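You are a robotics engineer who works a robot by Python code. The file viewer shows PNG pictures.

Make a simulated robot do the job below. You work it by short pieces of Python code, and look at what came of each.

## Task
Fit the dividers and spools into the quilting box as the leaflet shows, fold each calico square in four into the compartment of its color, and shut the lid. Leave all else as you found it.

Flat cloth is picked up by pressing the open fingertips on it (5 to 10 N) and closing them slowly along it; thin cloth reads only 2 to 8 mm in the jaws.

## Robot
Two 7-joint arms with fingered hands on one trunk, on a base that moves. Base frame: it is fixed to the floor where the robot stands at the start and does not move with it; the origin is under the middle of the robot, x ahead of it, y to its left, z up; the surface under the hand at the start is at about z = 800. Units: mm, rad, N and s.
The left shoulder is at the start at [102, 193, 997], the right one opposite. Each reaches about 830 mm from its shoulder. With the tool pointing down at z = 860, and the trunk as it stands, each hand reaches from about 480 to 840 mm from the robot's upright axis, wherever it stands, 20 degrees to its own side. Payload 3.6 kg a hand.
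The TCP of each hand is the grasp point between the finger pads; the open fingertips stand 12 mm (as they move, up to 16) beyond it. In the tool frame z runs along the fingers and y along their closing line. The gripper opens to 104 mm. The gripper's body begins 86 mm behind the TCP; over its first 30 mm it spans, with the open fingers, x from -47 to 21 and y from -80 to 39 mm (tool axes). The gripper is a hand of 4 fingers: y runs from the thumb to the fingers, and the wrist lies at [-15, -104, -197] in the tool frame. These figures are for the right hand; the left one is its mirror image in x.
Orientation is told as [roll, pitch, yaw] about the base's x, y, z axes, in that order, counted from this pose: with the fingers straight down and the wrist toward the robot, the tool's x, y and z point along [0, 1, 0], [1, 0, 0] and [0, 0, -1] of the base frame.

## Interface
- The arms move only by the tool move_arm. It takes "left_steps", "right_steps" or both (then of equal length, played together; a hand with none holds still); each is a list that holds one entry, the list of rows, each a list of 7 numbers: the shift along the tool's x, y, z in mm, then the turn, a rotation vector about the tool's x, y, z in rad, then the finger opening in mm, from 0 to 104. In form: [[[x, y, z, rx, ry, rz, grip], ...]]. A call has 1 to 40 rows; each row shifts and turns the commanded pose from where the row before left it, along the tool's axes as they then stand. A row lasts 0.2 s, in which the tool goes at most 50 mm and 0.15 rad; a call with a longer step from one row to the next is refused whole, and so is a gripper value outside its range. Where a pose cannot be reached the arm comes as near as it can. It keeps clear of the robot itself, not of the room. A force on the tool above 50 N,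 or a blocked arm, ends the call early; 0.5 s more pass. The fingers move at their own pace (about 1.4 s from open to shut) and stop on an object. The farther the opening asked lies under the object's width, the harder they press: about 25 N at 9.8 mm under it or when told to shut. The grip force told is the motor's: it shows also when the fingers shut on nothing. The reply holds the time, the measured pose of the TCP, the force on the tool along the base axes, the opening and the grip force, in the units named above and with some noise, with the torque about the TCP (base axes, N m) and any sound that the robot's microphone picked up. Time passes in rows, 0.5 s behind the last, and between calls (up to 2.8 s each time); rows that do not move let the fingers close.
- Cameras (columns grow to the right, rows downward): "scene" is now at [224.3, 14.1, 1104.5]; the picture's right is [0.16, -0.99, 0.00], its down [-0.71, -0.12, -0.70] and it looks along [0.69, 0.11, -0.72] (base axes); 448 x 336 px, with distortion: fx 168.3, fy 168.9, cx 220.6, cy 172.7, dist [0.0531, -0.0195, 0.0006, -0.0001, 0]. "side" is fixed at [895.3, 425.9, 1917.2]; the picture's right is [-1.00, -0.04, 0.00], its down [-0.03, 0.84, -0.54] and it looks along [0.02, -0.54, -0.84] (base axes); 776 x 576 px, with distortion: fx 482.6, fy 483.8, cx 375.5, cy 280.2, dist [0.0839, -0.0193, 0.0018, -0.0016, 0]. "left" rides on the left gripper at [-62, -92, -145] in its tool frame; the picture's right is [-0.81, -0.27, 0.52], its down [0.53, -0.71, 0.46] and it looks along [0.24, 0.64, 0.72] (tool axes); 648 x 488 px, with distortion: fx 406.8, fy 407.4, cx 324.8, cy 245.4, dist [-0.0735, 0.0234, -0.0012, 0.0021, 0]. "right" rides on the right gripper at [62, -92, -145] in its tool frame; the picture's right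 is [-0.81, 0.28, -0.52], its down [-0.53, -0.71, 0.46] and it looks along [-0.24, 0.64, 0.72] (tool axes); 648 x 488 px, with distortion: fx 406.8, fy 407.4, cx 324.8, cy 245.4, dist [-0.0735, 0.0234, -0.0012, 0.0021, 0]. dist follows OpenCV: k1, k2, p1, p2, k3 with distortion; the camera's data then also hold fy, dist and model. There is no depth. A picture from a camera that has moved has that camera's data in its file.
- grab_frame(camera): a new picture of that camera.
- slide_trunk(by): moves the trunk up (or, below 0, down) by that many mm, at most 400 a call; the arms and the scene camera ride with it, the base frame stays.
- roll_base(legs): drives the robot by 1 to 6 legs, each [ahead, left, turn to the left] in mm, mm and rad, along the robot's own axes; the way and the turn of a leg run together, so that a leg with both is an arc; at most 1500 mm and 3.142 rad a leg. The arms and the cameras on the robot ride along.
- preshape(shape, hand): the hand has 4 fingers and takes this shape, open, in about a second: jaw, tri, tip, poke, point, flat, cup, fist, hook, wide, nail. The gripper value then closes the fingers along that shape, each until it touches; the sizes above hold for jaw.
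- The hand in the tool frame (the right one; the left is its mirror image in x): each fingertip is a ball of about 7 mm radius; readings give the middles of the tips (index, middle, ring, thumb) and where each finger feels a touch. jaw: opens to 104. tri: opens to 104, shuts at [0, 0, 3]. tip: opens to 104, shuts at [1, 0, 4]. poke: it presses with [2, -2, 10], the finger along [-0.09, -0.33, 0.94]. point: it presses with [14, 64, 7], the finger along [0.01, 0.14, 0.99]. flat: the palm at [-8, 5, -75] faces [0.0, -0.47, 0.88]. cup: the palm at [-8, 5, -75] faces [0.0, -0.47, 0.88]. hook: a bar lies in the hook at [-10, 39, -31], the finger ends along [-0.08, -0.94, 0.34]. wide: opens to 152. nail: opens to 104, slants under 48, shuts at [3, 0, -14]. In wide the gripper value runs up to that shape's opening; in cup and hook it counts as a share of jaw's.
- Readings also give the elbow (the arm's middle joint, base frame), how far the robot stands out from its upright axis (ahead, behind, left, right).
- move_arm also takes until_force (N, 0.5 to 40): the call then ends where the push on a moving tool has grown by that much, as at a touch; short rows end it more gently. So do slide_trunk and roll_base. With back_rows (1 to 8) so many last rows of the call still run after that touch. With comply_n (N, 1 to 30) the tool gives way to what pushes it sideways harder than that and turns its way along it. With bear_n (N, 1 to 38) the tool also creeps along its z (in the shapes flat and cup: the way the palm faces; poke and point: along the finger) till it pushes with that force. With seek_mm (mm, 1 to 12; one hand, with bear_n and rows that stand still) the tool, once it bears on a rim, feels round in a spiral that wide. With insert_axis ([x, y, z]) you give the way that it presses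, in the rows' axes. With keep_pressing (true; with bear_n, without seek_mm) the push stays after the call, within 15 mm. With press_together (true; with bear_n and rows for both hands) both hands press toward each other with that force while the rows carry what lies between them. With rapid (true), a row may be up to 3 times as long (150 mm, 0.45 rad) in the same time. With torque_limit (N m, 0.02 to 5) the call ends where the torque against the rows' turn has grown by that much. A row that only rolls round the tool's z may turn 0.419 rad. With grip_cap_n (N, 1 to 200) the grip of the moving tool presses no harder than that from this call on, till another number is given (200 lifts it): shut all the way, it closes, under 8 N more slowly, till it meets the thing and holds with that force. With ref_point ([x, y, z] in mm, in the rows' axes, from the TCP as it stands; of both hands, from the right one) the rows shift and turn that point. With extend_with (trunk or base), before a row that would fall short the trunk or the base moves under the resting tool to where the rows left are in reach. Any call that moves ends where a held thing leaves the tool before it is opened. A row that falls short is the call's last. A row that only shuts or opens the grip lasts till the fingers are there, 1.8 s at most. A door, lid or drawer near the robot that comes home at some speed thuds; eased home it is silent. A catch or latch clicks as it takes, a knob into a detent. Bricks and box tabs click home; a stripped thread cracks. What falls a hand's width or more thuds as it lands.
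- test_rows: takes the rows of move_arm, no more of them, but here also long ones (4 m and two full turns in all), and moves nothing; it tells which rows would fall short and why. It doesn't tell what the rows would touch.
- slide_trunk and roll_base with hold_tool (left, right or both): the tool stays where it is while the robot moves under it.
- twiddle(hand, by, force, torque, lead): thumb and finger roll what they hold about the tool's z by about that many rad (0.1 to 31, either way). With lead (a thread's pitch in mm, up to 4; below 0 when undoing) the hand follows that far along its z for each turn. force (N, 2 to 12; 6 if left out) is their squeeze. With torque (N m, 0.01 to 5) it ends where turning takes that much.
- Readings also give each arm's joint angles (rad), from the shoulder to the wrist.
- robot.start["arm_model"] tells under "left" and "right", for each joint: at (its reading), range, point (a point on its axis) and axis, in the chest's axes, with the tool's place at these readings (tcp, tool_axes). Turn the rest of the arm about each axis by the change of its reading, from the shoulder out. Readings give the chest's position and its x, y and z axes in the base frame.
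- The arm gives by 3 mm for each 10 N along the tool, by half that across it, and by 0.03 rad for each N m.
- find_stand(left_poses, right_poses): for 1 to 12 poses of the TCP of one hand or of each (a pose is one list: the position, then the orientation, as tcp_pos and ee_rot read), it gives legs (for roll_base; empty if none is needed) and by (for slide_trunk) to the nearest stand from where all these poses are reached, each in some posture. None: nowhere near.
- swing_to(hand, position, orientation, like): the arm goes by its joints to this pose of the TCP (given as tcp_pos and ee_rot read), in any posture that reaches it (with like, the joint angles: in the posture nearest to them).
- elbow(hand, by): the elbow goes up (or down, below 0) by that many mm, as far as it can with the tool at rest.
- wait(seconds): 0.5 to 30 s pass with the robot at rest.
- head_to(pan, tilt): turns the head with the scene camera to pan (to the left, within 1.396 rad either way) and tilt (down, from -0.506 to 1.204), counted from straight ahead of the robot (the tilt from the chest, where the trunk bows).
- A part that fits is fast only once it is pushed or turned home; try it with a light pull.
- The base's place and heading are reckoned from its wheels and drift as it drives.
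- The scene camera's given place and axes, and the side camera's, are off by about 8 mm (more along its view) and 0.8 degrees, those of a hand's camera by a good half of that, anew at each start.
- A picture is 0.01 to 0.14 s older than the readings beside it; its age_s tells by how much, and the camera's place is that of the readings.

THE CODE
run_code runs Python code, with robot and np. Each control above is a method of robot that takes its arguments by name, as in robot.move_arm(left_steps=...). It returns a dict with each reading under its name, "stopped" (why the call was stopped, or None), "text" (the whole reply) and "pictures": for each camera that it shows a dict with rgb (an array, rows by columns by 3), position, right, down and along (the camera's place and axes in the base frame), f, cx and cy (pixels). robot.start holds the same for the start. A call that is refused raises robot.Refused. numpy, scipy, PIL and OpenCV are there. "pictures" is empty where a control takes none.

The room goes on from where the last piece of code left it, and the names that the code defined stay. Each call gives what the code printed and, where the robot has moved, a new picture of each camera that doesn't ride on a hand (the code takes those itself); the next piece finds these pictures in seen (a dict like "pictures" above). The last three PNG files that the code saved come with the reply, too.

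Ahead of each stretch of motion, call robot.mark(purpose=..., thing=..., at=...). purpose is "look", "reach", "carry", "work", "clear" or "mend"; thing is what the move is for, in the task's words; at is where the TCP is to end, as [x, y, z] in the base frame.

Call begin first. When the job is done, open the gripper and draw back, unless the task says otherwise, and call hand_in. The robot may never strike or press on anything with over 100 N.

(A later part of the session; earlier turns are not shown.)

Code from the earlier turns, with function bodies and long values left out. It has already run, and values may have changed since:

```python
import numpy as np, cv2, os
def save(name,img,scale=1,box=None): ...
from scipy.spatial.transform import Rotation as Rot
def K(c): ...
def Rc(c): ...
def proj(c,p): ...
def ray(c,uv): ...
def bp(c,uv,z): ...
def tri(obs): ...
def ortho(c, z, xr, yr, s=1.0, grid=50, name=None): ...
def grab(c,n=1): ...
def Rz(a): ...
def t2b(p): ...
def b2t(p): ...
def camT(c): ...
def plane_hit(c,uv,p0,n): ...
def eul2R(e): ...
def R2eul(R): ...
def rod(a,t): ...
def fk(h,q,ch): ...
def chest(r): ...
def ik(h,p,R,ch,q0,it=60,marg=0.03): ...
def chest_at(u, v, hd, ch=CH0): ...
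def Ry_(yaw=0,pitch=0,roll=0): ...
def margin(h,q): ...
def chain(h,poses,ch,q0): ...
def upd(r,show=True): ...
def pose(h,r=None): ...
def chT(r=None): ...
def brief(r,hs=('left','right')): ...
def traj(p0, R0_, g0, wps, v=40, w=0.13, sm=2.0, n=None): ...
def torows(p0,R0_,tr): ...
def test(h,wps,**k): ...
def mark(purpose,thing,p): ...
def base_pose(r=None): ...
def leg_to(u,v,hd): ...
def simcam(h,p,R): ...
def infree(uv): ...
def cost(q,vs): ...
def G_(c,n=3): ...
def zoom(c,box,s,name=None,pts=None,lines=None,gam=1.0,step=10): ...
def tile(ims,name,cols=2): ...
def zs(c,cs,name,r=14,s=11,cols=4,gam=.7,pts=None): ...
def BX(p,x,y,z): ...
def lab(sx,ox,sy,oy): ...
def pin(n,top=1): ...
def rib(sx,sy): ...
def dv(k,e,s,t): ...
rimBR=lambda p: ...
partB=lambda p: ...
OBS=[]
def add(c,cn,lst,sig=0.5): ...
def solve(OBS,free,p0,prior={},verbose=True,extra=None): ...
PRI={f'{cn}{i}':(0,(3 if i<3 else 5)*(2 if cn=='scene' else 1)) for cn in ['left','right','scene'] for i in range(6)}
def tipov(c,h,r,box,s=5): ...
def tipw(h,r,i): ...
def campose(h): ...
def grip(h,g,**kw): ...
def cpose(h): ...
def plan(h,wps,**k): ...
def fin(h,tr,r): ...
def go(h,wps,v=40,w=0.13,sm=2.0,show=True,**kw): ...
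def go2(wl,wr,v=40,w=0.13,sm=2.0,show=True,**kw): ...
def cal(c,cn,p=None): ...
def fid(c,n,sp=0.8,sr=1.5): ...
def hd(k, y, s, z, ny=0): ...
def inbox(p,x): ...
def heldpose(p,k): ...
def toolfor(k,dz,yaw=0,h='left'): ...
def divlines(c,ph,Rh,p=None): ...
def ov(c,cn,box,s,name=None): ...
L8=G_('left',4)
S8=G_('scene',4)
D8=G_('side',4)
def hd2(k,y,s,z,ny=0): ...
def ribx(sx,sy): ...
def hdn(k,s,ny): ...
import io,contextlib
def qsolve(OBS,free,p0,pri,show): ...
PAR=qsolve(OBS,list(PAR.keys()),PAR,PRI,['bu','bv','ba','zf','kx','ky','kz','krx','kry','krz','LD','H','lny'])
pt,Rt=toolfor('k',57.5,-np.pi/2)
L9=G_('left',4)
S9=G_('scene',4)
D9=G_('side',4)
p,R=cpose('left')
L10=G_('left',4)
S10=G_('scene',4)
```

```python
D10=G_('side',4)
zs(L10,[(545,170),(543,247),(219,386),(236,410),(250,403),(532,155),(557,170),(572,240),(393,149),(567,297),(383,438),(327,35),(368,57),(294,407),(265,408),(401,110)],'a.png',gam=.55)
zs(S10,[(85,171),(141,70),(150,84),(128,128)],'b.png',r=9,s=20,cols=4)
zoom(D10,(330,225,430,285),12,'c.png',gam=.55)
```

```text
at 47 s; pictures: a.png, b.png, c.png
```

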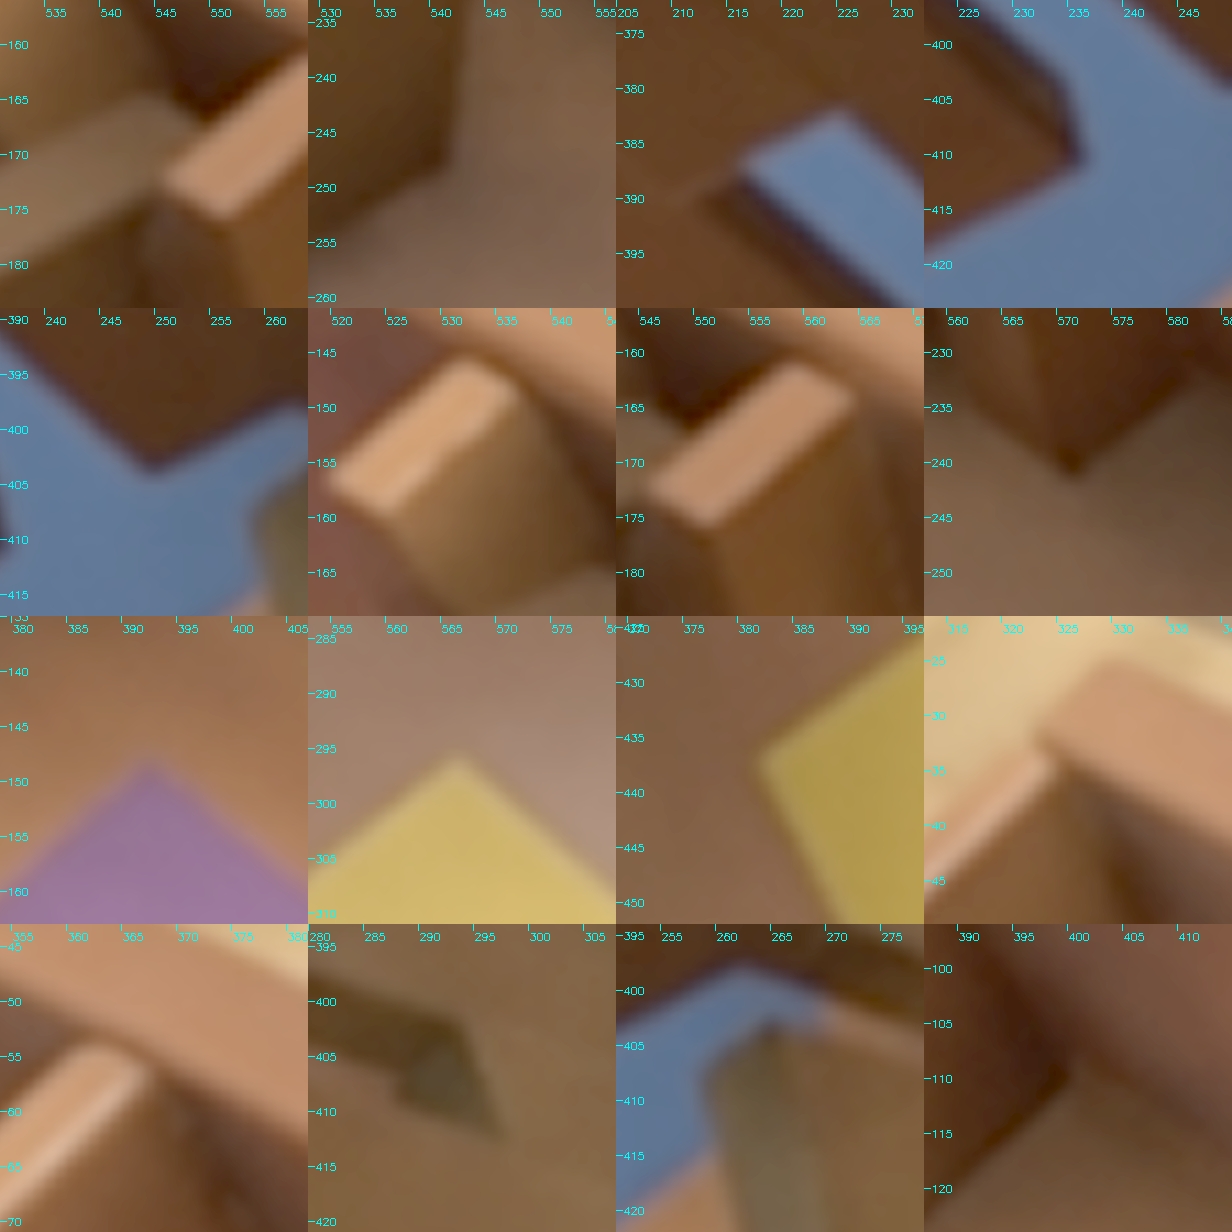

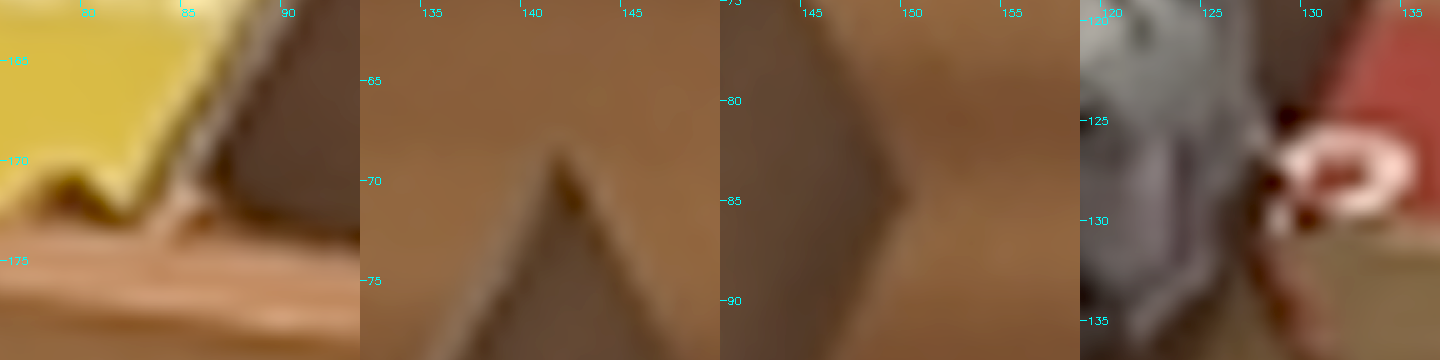

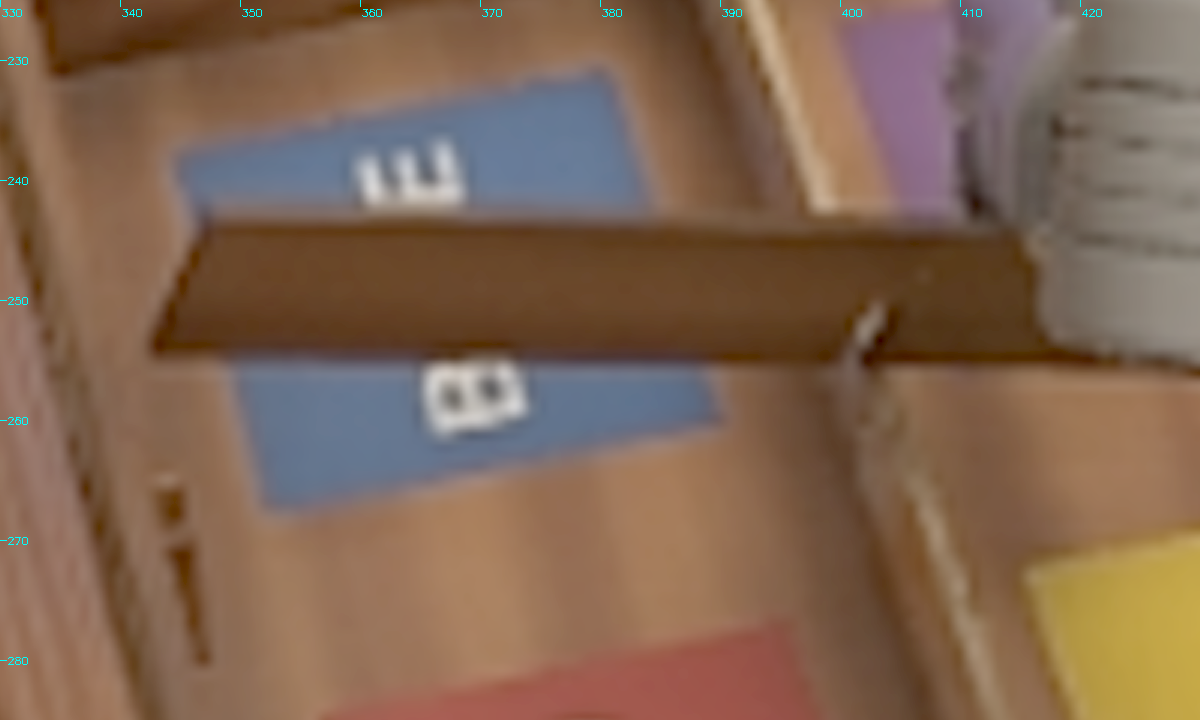

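```python
fid(L10,'L10');fid(S10,'S10')
PAR.update(mx=720,my=-548,mz=895,mrx=330,mry=0,mrz=-1570)
add(L10,'left',[(hd2('m',-1,1,1),(543.7,164.3)),(hd2('m',-1,-1,0),(542,248.2)),(hd2('m',0,-1,.5,1),(211.5,390.3)),(hd2('m',0,-1,.5,-1),(225.7,381.6)),
 (ribx(-1,-1),(528.5,152.7)),(ribx(-1,1),(555.3,168.2)),(lab(-1,1,-1,1),(392.7,147.7)),(lab(-1,1,1,-1),(566.6,295.6)),(lab(-1,-1,1,-1),(381.6,437.3)),
 (lambda p:BX(p,-p['a'],-p['wr'],p['hr']),(325,35)),(lambda p:BX(p,-p['a'],-p['b'],p['hr']),(367.7,57)),(lambda p:BX(p,p['lnx']-2.3,p['lny'],24.6),(294.7,407.4))],0.6)
add(L10,'left',[(hd2('m',0,-1,0,0),(243.3,407.8))],1.0)
add(S10,'scene',[(hd2('m',1,1,1),(141.8,68.2)),(hd2('m',1,1,0),(150.5,84.8)),(lab(-1,-1,-1,-1),(138.6,152.2)),(lab(1,1,1,-1),(147.7,120.5))],0.5)
add(D10,'side',[(hd2('m',1,-1,1),(347,243.2)),(hd2('m',1,-1,0),(342.4,254.3)),(hd2('m',0,-1,.5),(403.3,250))],0.5)
PAR=qsolve(OBS,list(PAR.keys()),PAR,PRI,['bu','bv','ba','zf','mx','my','mz','mrx','mry','mrz','LD','H','lny','a','b','ribx','ribo'])
for e in (1,0,-1):
    for z in (0,1): print(e,z,inbox(PAR,hd2('m',e,0,z)(PAR)))
pt,Rt=toolfor('m',57.5,-np.pi/2);print(pt,R2eul(Rt))
ph,Rh=heldpose(PAR,'m');p,R=cpose('left');print('tcp in divider',Rh.T@(p-ph))
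test('left',[(pt,Rt,None),(pt+[0,0,-57],None,None)])
```

```text
{'bu': '726.6±0.6', 'bv': '-549.0±0.6', 'ba': '2.6±2.0', 'zf': '814.6±1.2', 'mx': '726.8±0.6', 'my': '-550.4±0.7', 'mz': '890.2±1.2', 'mrx': '331.8±4.2', 'mry': '-19.0±8.8', 'mrz': '-1578.1±5.3', 'LD': '164.7±0.6', 'H': '49.5±0.3', 'lny': '-0.4±0.3', 'a': '164.4±0.5', 'b': '165.8±0.5', 'ribx': '161.8±0.4', 'ribo': '161.8±0.4'}
rms 0.65 big [(114, [555.8, 190.0], [1.2, -4.2])]
1 0 [163.949  -2.407 105.882]
1 1 [147.832  -1.356 152.682]
0 0 [ 8.208 -1.887 52.235]
0 1 [-7.91  -0.837 99.035]
-1 0 [-147.533   -1.367   -1.412]
-1 1 [-163.651   -0.317   45.388]
[ 671.177 -548.252  903.348] [-0.304 -0.104 -1.693]
tcp in divider [ -0.918 -55.436   6.512]
6 rows: every row is in reach
left fingertips at the last pose, as now bent (base frame): [[787.0, -355.0, 844.0], [803.0, -351.0, 840.0], [819.0, -348.0, 838.0], [791.0, -339.0, 843.0]]
at 47 s; pictures: scene, side
```

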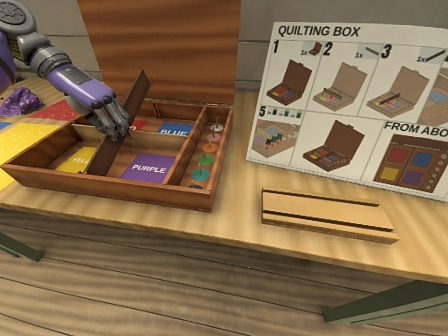

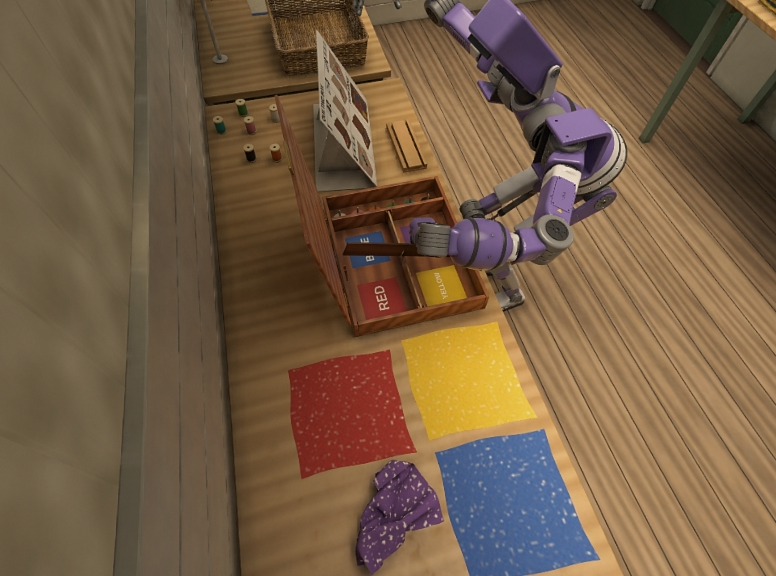

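```python
def tool_tilt(k,Bx,By,Bz,th,ref=None):
    ph,Rh=heldpose(PAR,k);pt,Rt=ref or cpose('left')
    Rd=Rz(PAR['ba']/1000-np.pi/2)@Rot.from_euler('x',th).as_matrix()
    pd=BX(PAR,Bx,By,Bz)+Rd@np.array([0,0,PAR['H']/2]);D=Rd@Rh.T
    return (pd+D@(pt-ph),D@Rt,None),(pd,Rd)
ref=cpose('left');wps=[]
for th,bx,bz in [(0.30,6.6,54.5),(0.25,4.9,54.5),(0.2,3.4,54),(0.15,2,54),(0.1,0.7,53.5),(0.05,-0.2,53)]:
    w_,(ph,Rh)=tool_tilt('m',bx,-0.3,bz,th,ref);wps.append(w_)
mark('mend','dark divider',wps[-1][0])
go('left',wps,v=5,w=0.045,sm=1)
L11=G_('left',4);S11=G_('scene',4);D11=G_('side',4)
ov(L11,'left',(200,60,648,488),2.6,'a.png');ov(S11,'scene',(40,70,200,190),8,'b.png');ov(D11,'side',(330,225,430,285),12,'c.png')
```

```text
t 49.3 stopped: None
  left [ 669.3 -549.   896.4] [-0.256 -0.097 -1.696] F [ 3.   0.2 -0.6] M [ 0.   -0.09  0.  ] w 0.4 gf 24.6 q [ 2.28  0.88 -1.35  0.94  2.24 -2.   -1.32]
  | left_touch: [[-5.5, 3.4, 3.2], [10.4, -0.6, 3.5], [26.7, -2.6, 0.1], [0.6, -2.8, 1.3]]
  | left joints allow a turn about the tool's z of: [0.0, -3.84]
at 49 s; pictures: scene, side, a.png, b.png, c.png
```

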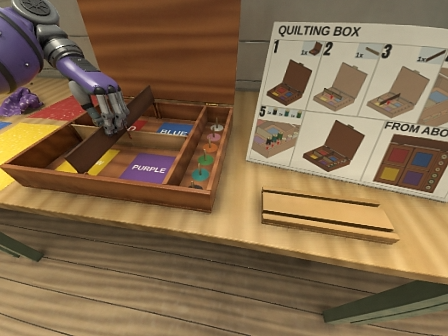

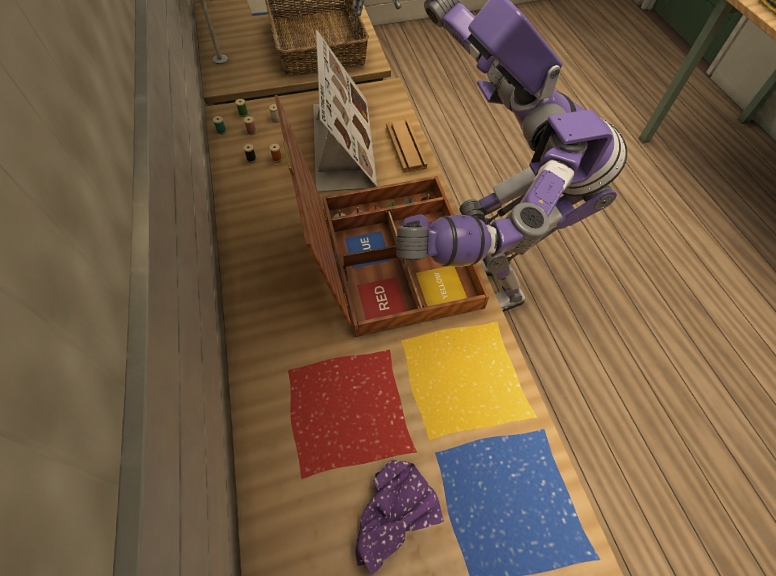

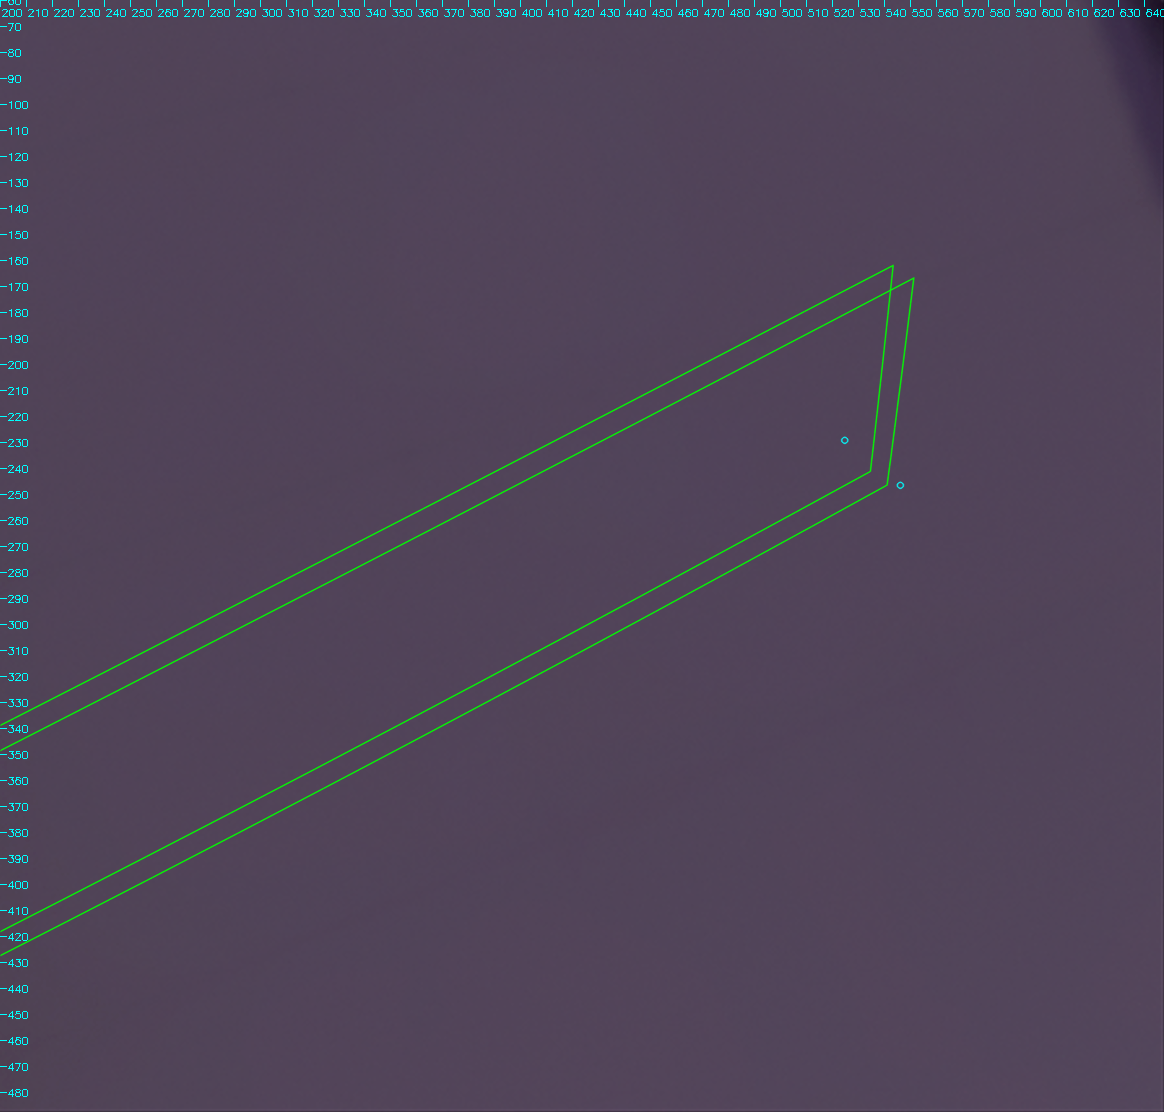

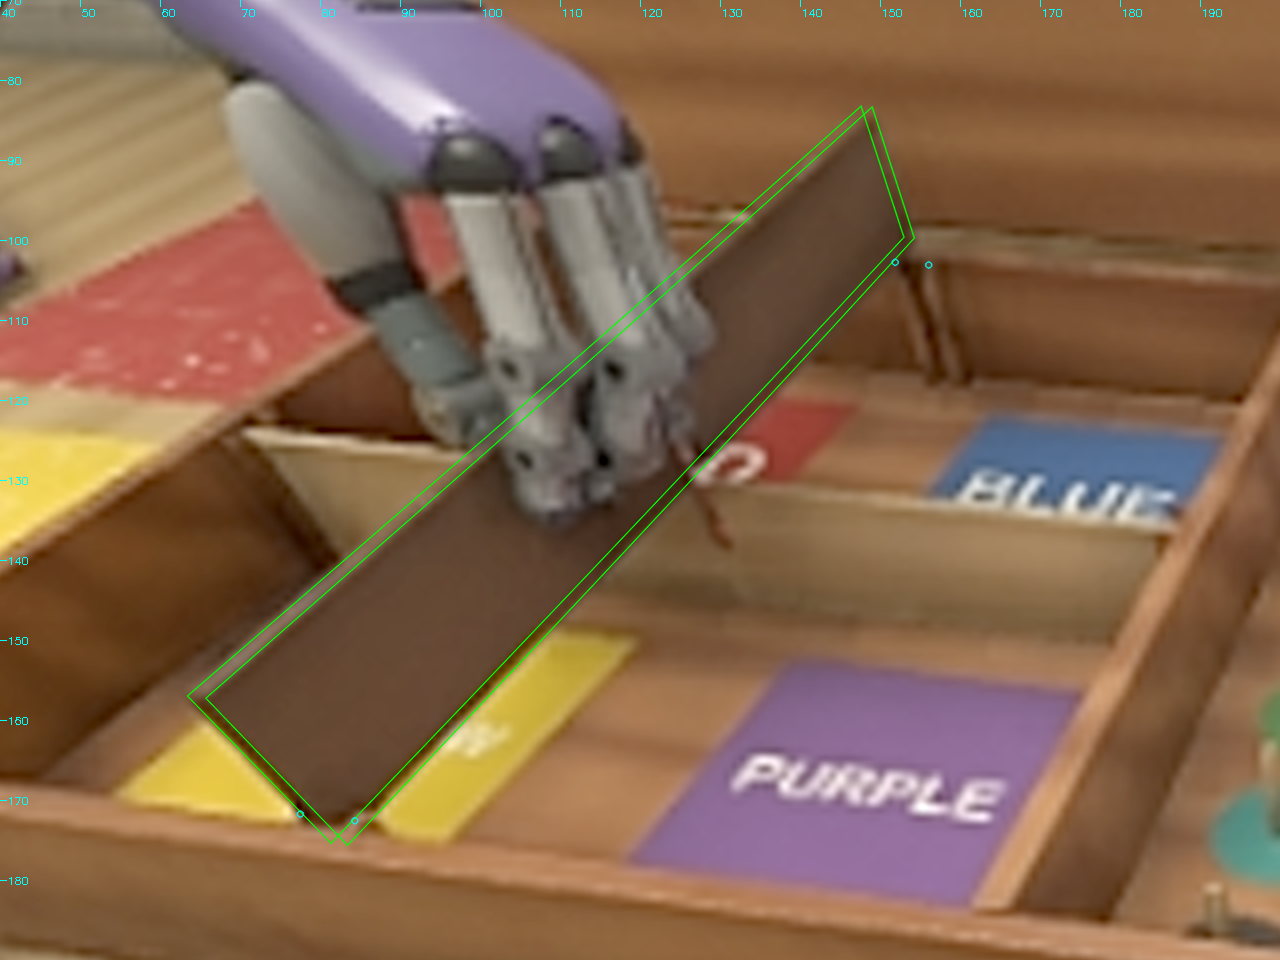

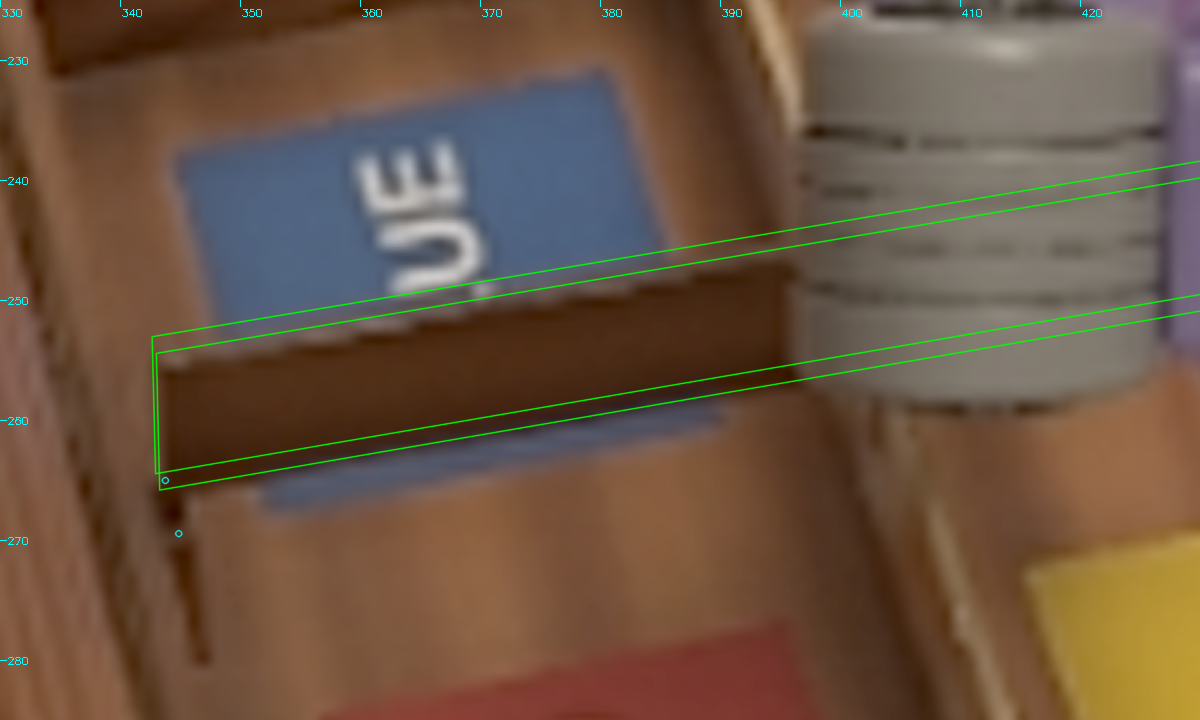

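```python
S11=G_('scene',12);D11=G_('side',12)
tile([zoom(S11,(138,78,168,122),20,gam=.6,step=5),zoom(S10,(138,78,168,122),20,gam=.6,step=5)],'a.png')
tile([zoom(D11,(335,248,365,285),20,gam=.5,step=5),zoom(D10,(335,248,365,285),20,gam=.5,step=5)],'b.png')
for c,cn in[(S11,'scene'),(D11,'side')]:
    cc=cal(c,cn);print(cn,proj(cc,[ribx(1,1)(PAR),ribx(1,-1)(PAR),BX(PAR,158.5,0,0),BX(PAR,164.7,-2.2,58),BX(PAR,164.7,2.2,58),BX(PAR,164.7,-2.2,107.5),BX(PAR,164.7,2.2,107.5)]))
```

```text
scene [[151.919 102.658]
 [156.129 103.002]
 [158.062 118.177]
 [154.496 100.634]
 [153.222 100.531]
 [149.641  84.102]
 [148.28   84.006]]
side [[344.812 269.27 ]
 [343.696 264.832]
 [346.592 277.684]
 [342.842 265.279]
 [343.178 266.62 ]
 [341.595 254.094]
 [341.94  255.459]]
at 49 s; pictures: a.png, b.png
```

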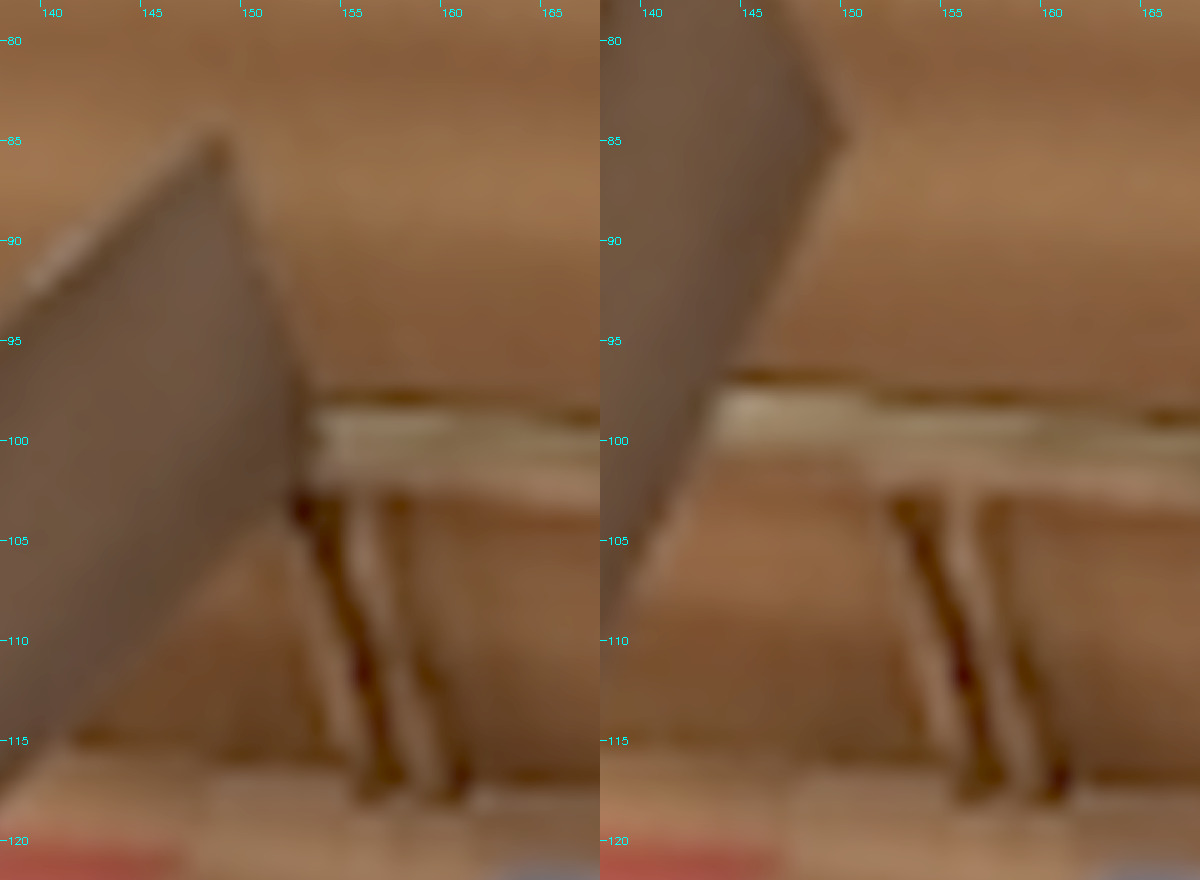

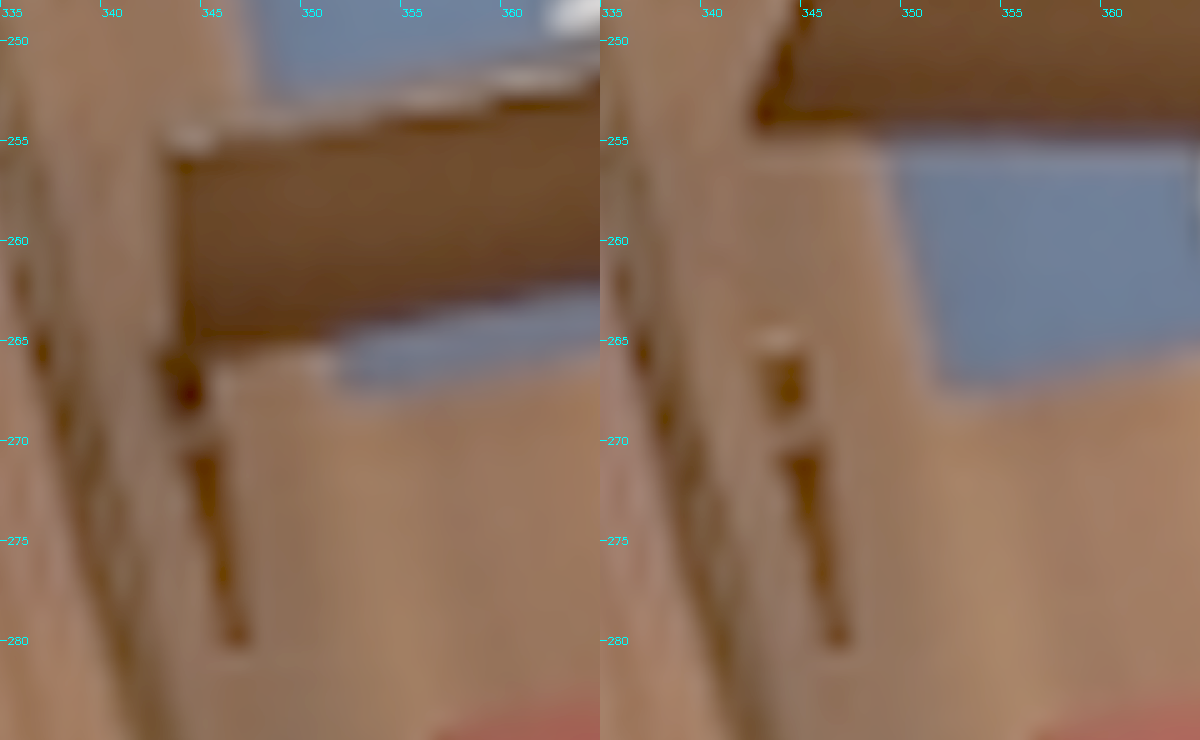

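```python
w1,_=tool_tilt('m',0.3,-0.3,49.5,0.03,ref);w2,(ph,Rh)=tool_tilt('m',0.5,-0.3,43,0.012,ref)
test('left',[w1,w2])
r=go('left',[w1,w2],v=3,w=0.012,sm=1,until_force=5)
S12=G_('scene',6);D12=G_('side',6)
ov(S12,'scene',(40,70,200,190),8,'b.png');ov(D12,'side',(330,225,430,285),12,'c.png')
```

```text
3 rows: every row is in reach
left fingertips at the last pose, as now bent (base frame): [[788.0, -355.0, 886.0], [804.0, -351.0, 882.0], [820.0, -347.0, 880.0], [792.0, -340.0, 885.0]]
t 50.6 stopped: None
  left [ 673.  -546.4  888.1] [-0.298 -0.096 -1.696] F [ 2.4 -0.5  0. ] M [ 0.   -0.02  0.08] w 0.4 gf 25.2 q [ 2.3   0.85 -1.43  0.87  2.27 -2.02 -1.35]
  | left_touch: [[-6.3, 2.4, 3.7], [10.1, 0.4, 3.1], [26.8, -2.4, -0.4], [1.3, -2.3, 1.5]]
  | left joints allow a turn about the tool's z of: [0.0, -3.84]
at 51 s; pictures: scene, side, b.png, c.png
```

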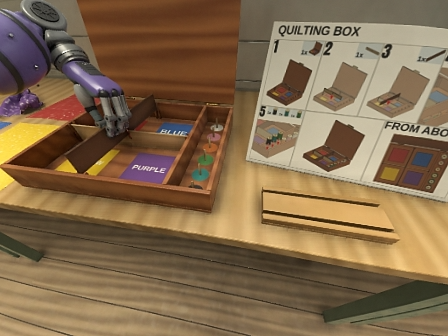

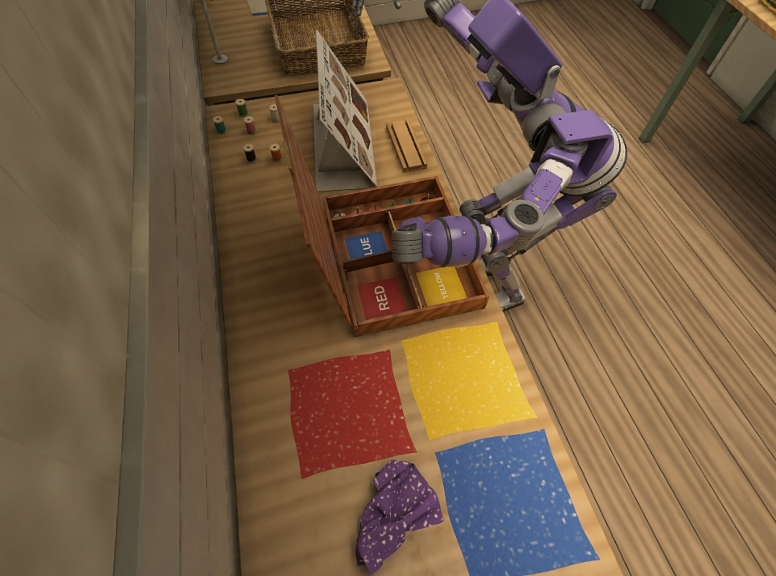

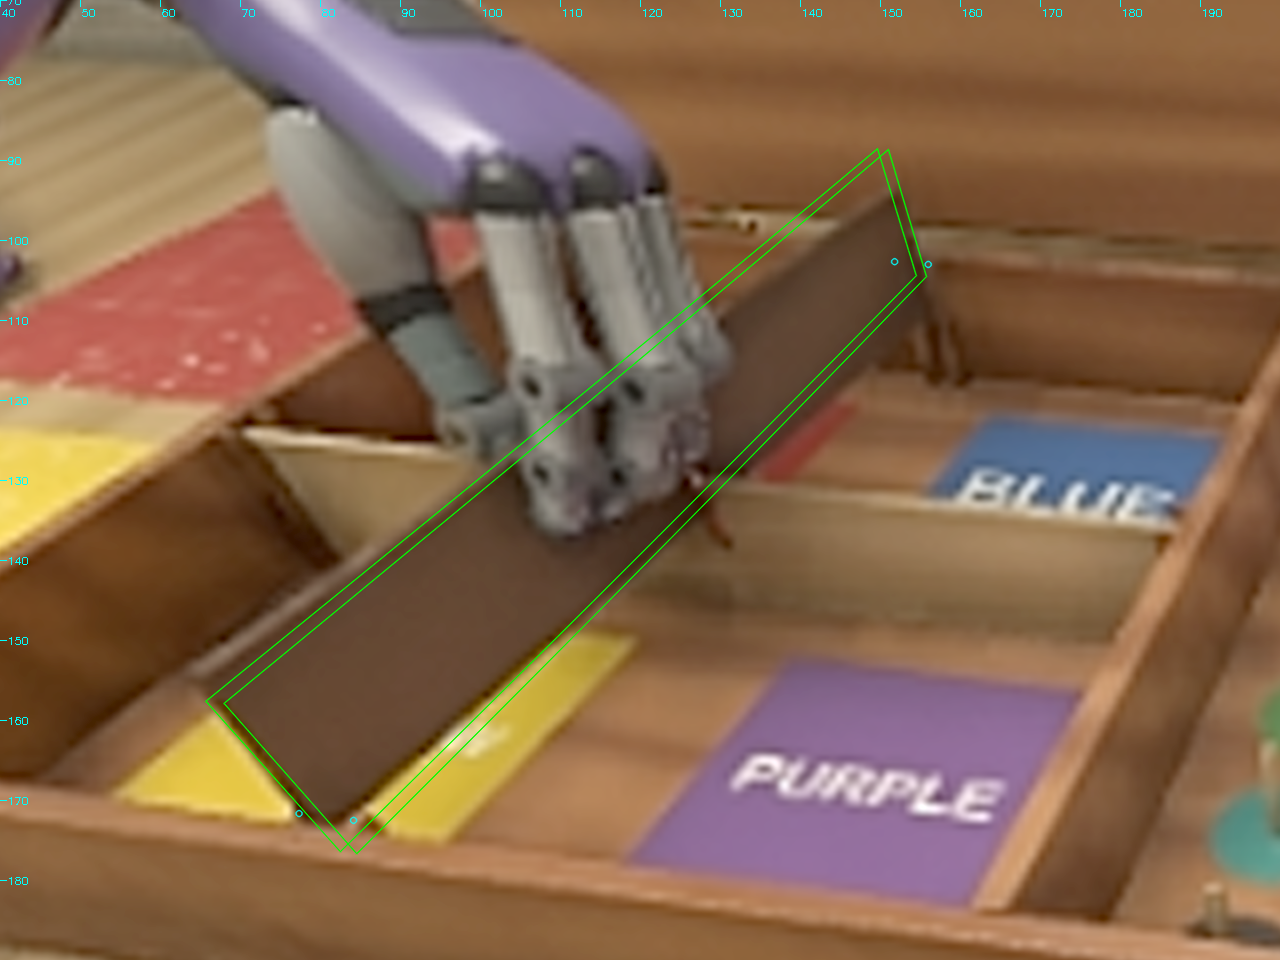

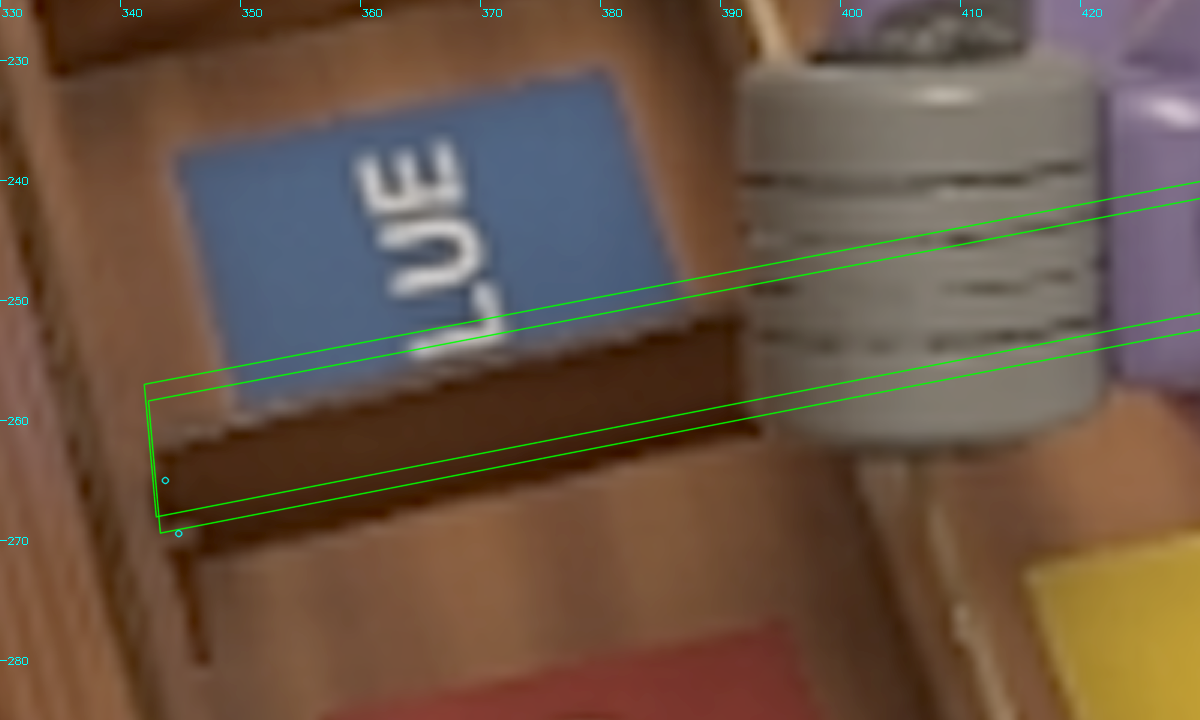

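```python
p,R=cpose('left');print(p)
def rolled(R,a): return Rot.from_rotvec([0,-a,0]).as_matrix()@R   # +a lifts the far (+u) end
r=go('left',[(p+[0.9,0,0],R,None,1.0),(p+[0.9,0,-12],rolled(R,0.055),None,3)],w=0.015,sm=1,until_force=6)
S13=G_('scene',6);D13=G_('side',6)
ph,Rh=BX(PAR,0,0,PAR['H']/2+30),Rz(PAR['ba']/1000-np.pi/2)
ov(S13,'scene',(40,70,200,190),8,'b.png');ov(D13,'side',(330,225,430,285),12,'c.png')
```

```text
[ 671.307 -548.551  888.18 ]
  (cmd reset; off by [ 0.7 -0.2  7. ] )
t 52.2 stopped: stopped in row 6 (left hand): the force on the tool changed by as much as was asked; the commanded pose now lies on the row's line, as far along as the tool got
  left [ 672.9 -548.8  883.2] [-0.261 -0.096 -1.694] F [2.9 0.  0.2] M [-0.05 -0.02  0.07] w 0.3 gf 24.6 q [ 2.29  0.88 -1.41  0.93  2.26 -1.98 -1.36]
  | left_touch: [[-6.8, 2.5, 4.0], [8.9, -0.2, 4.0], [26.9, -2.6, 0.2], [-0.2, -2.5, 2.0]]
  | left joints allow a turn about the tool's z of: [0.175, -3.84]
  | stopped in row 6 (left hand): the force on the tool changed by as much as was asked; the commanded pose now lies on the row's line, as far along as the tool got
at 52 s; pictures: scene, side, b.png, c.png
```

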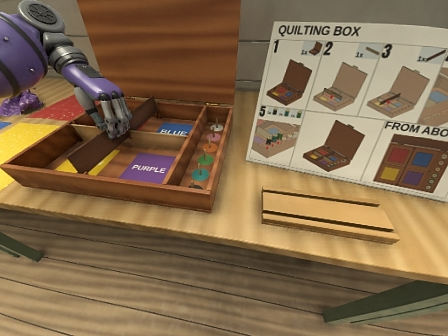

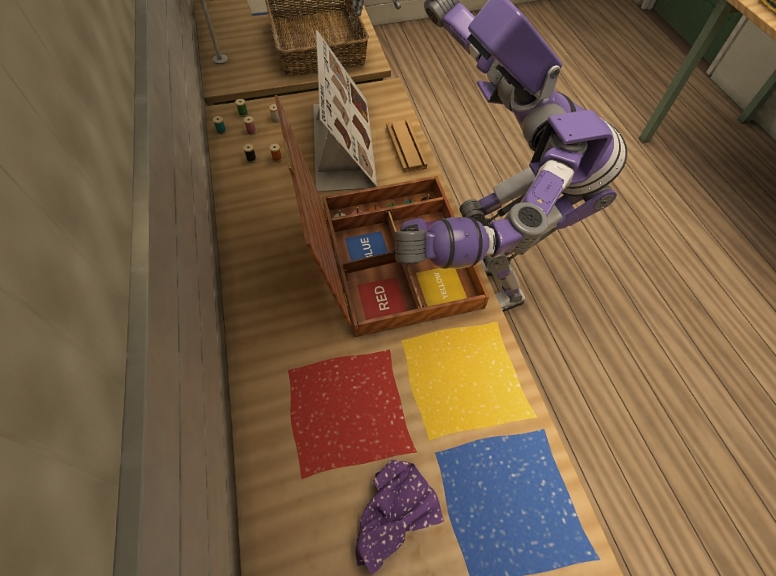

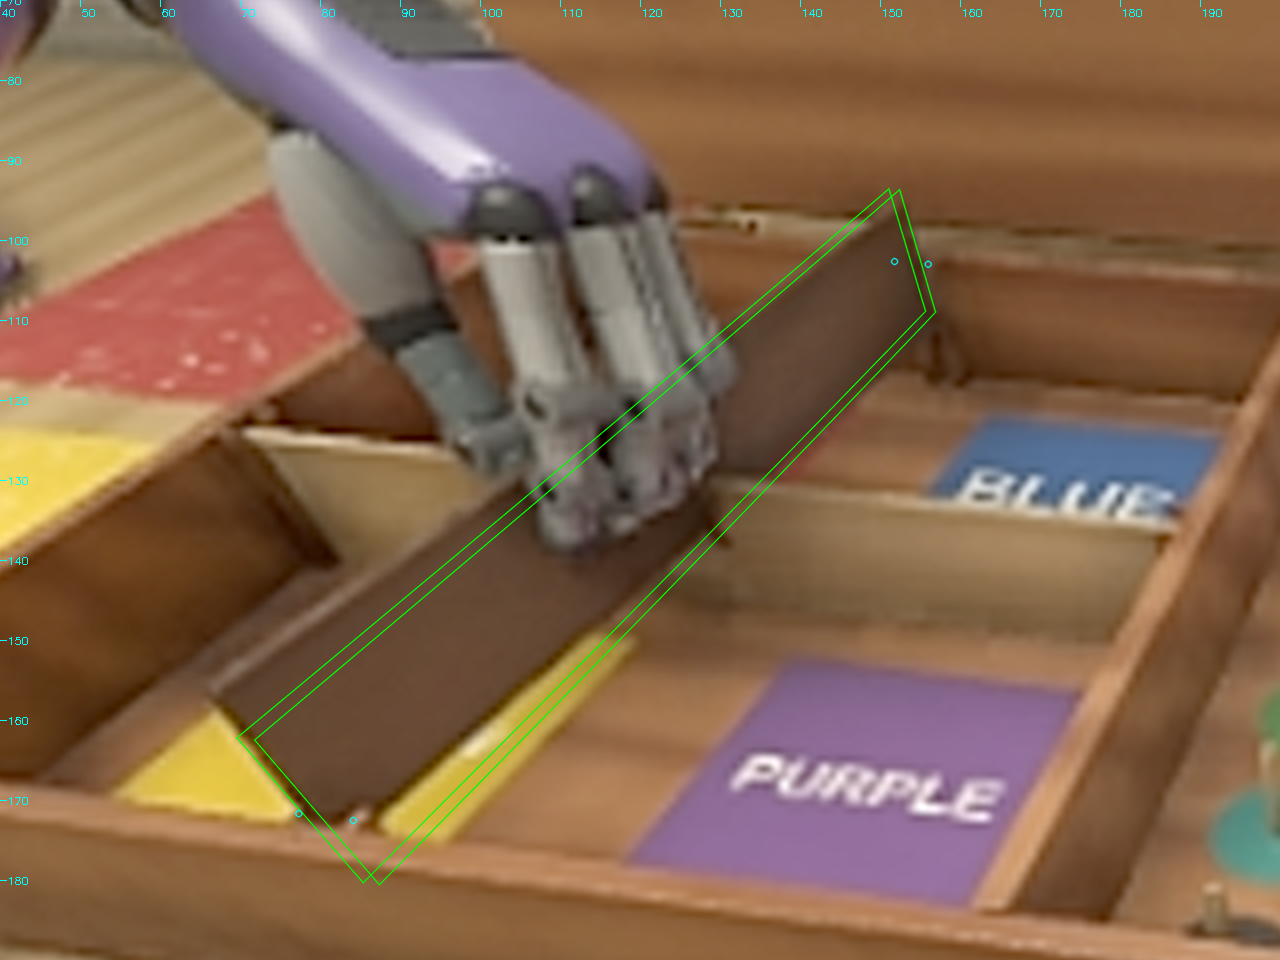

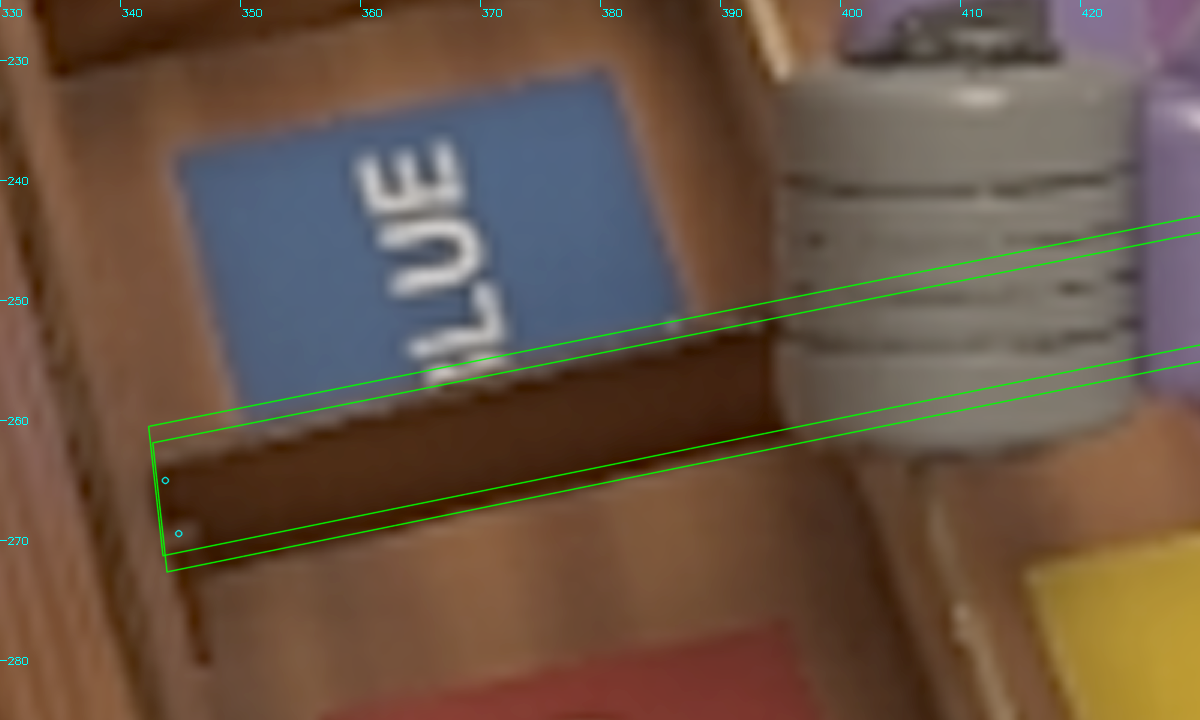

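```python
import time
mark('work','dark divider',cpose('left')[0])
r=grip('left',16)
S14=G_('scene',6);D14=G_('side',6)
ph,Rh=BX(PAR,0,0,PAR['H']/2),Rz(PAR['ba']/1000-np.pi/2)
ov(S14,'scene',(40,70,200,190),8,'b.png');ov(D14,'side',(330,225,430,285),12,'c.png')
```

```text
t 53.5 stopped: None
  left [ 672.3 -547.1  883.4] [-0.253 -0.095 -1.694] F [ 0.4 -0.4 -0.5] M [ 0.01 -0.01  0.  ] w 16.2 gf 0.0 q [ 2.29  0.89 -1.41  0.94  2.26 -1.97 -1.35]
  | left joints allow a turn about the tool's z of: [0.175, -3.84]
  tips [[-7.0, 14.6, 4.0], [10.7, 14.8, 3.5], [27.2, 15.7, 0.2], [-0.5, -16.1, 3.2]]
at 53 s; pictures: scene, side, b.png, c.png
```

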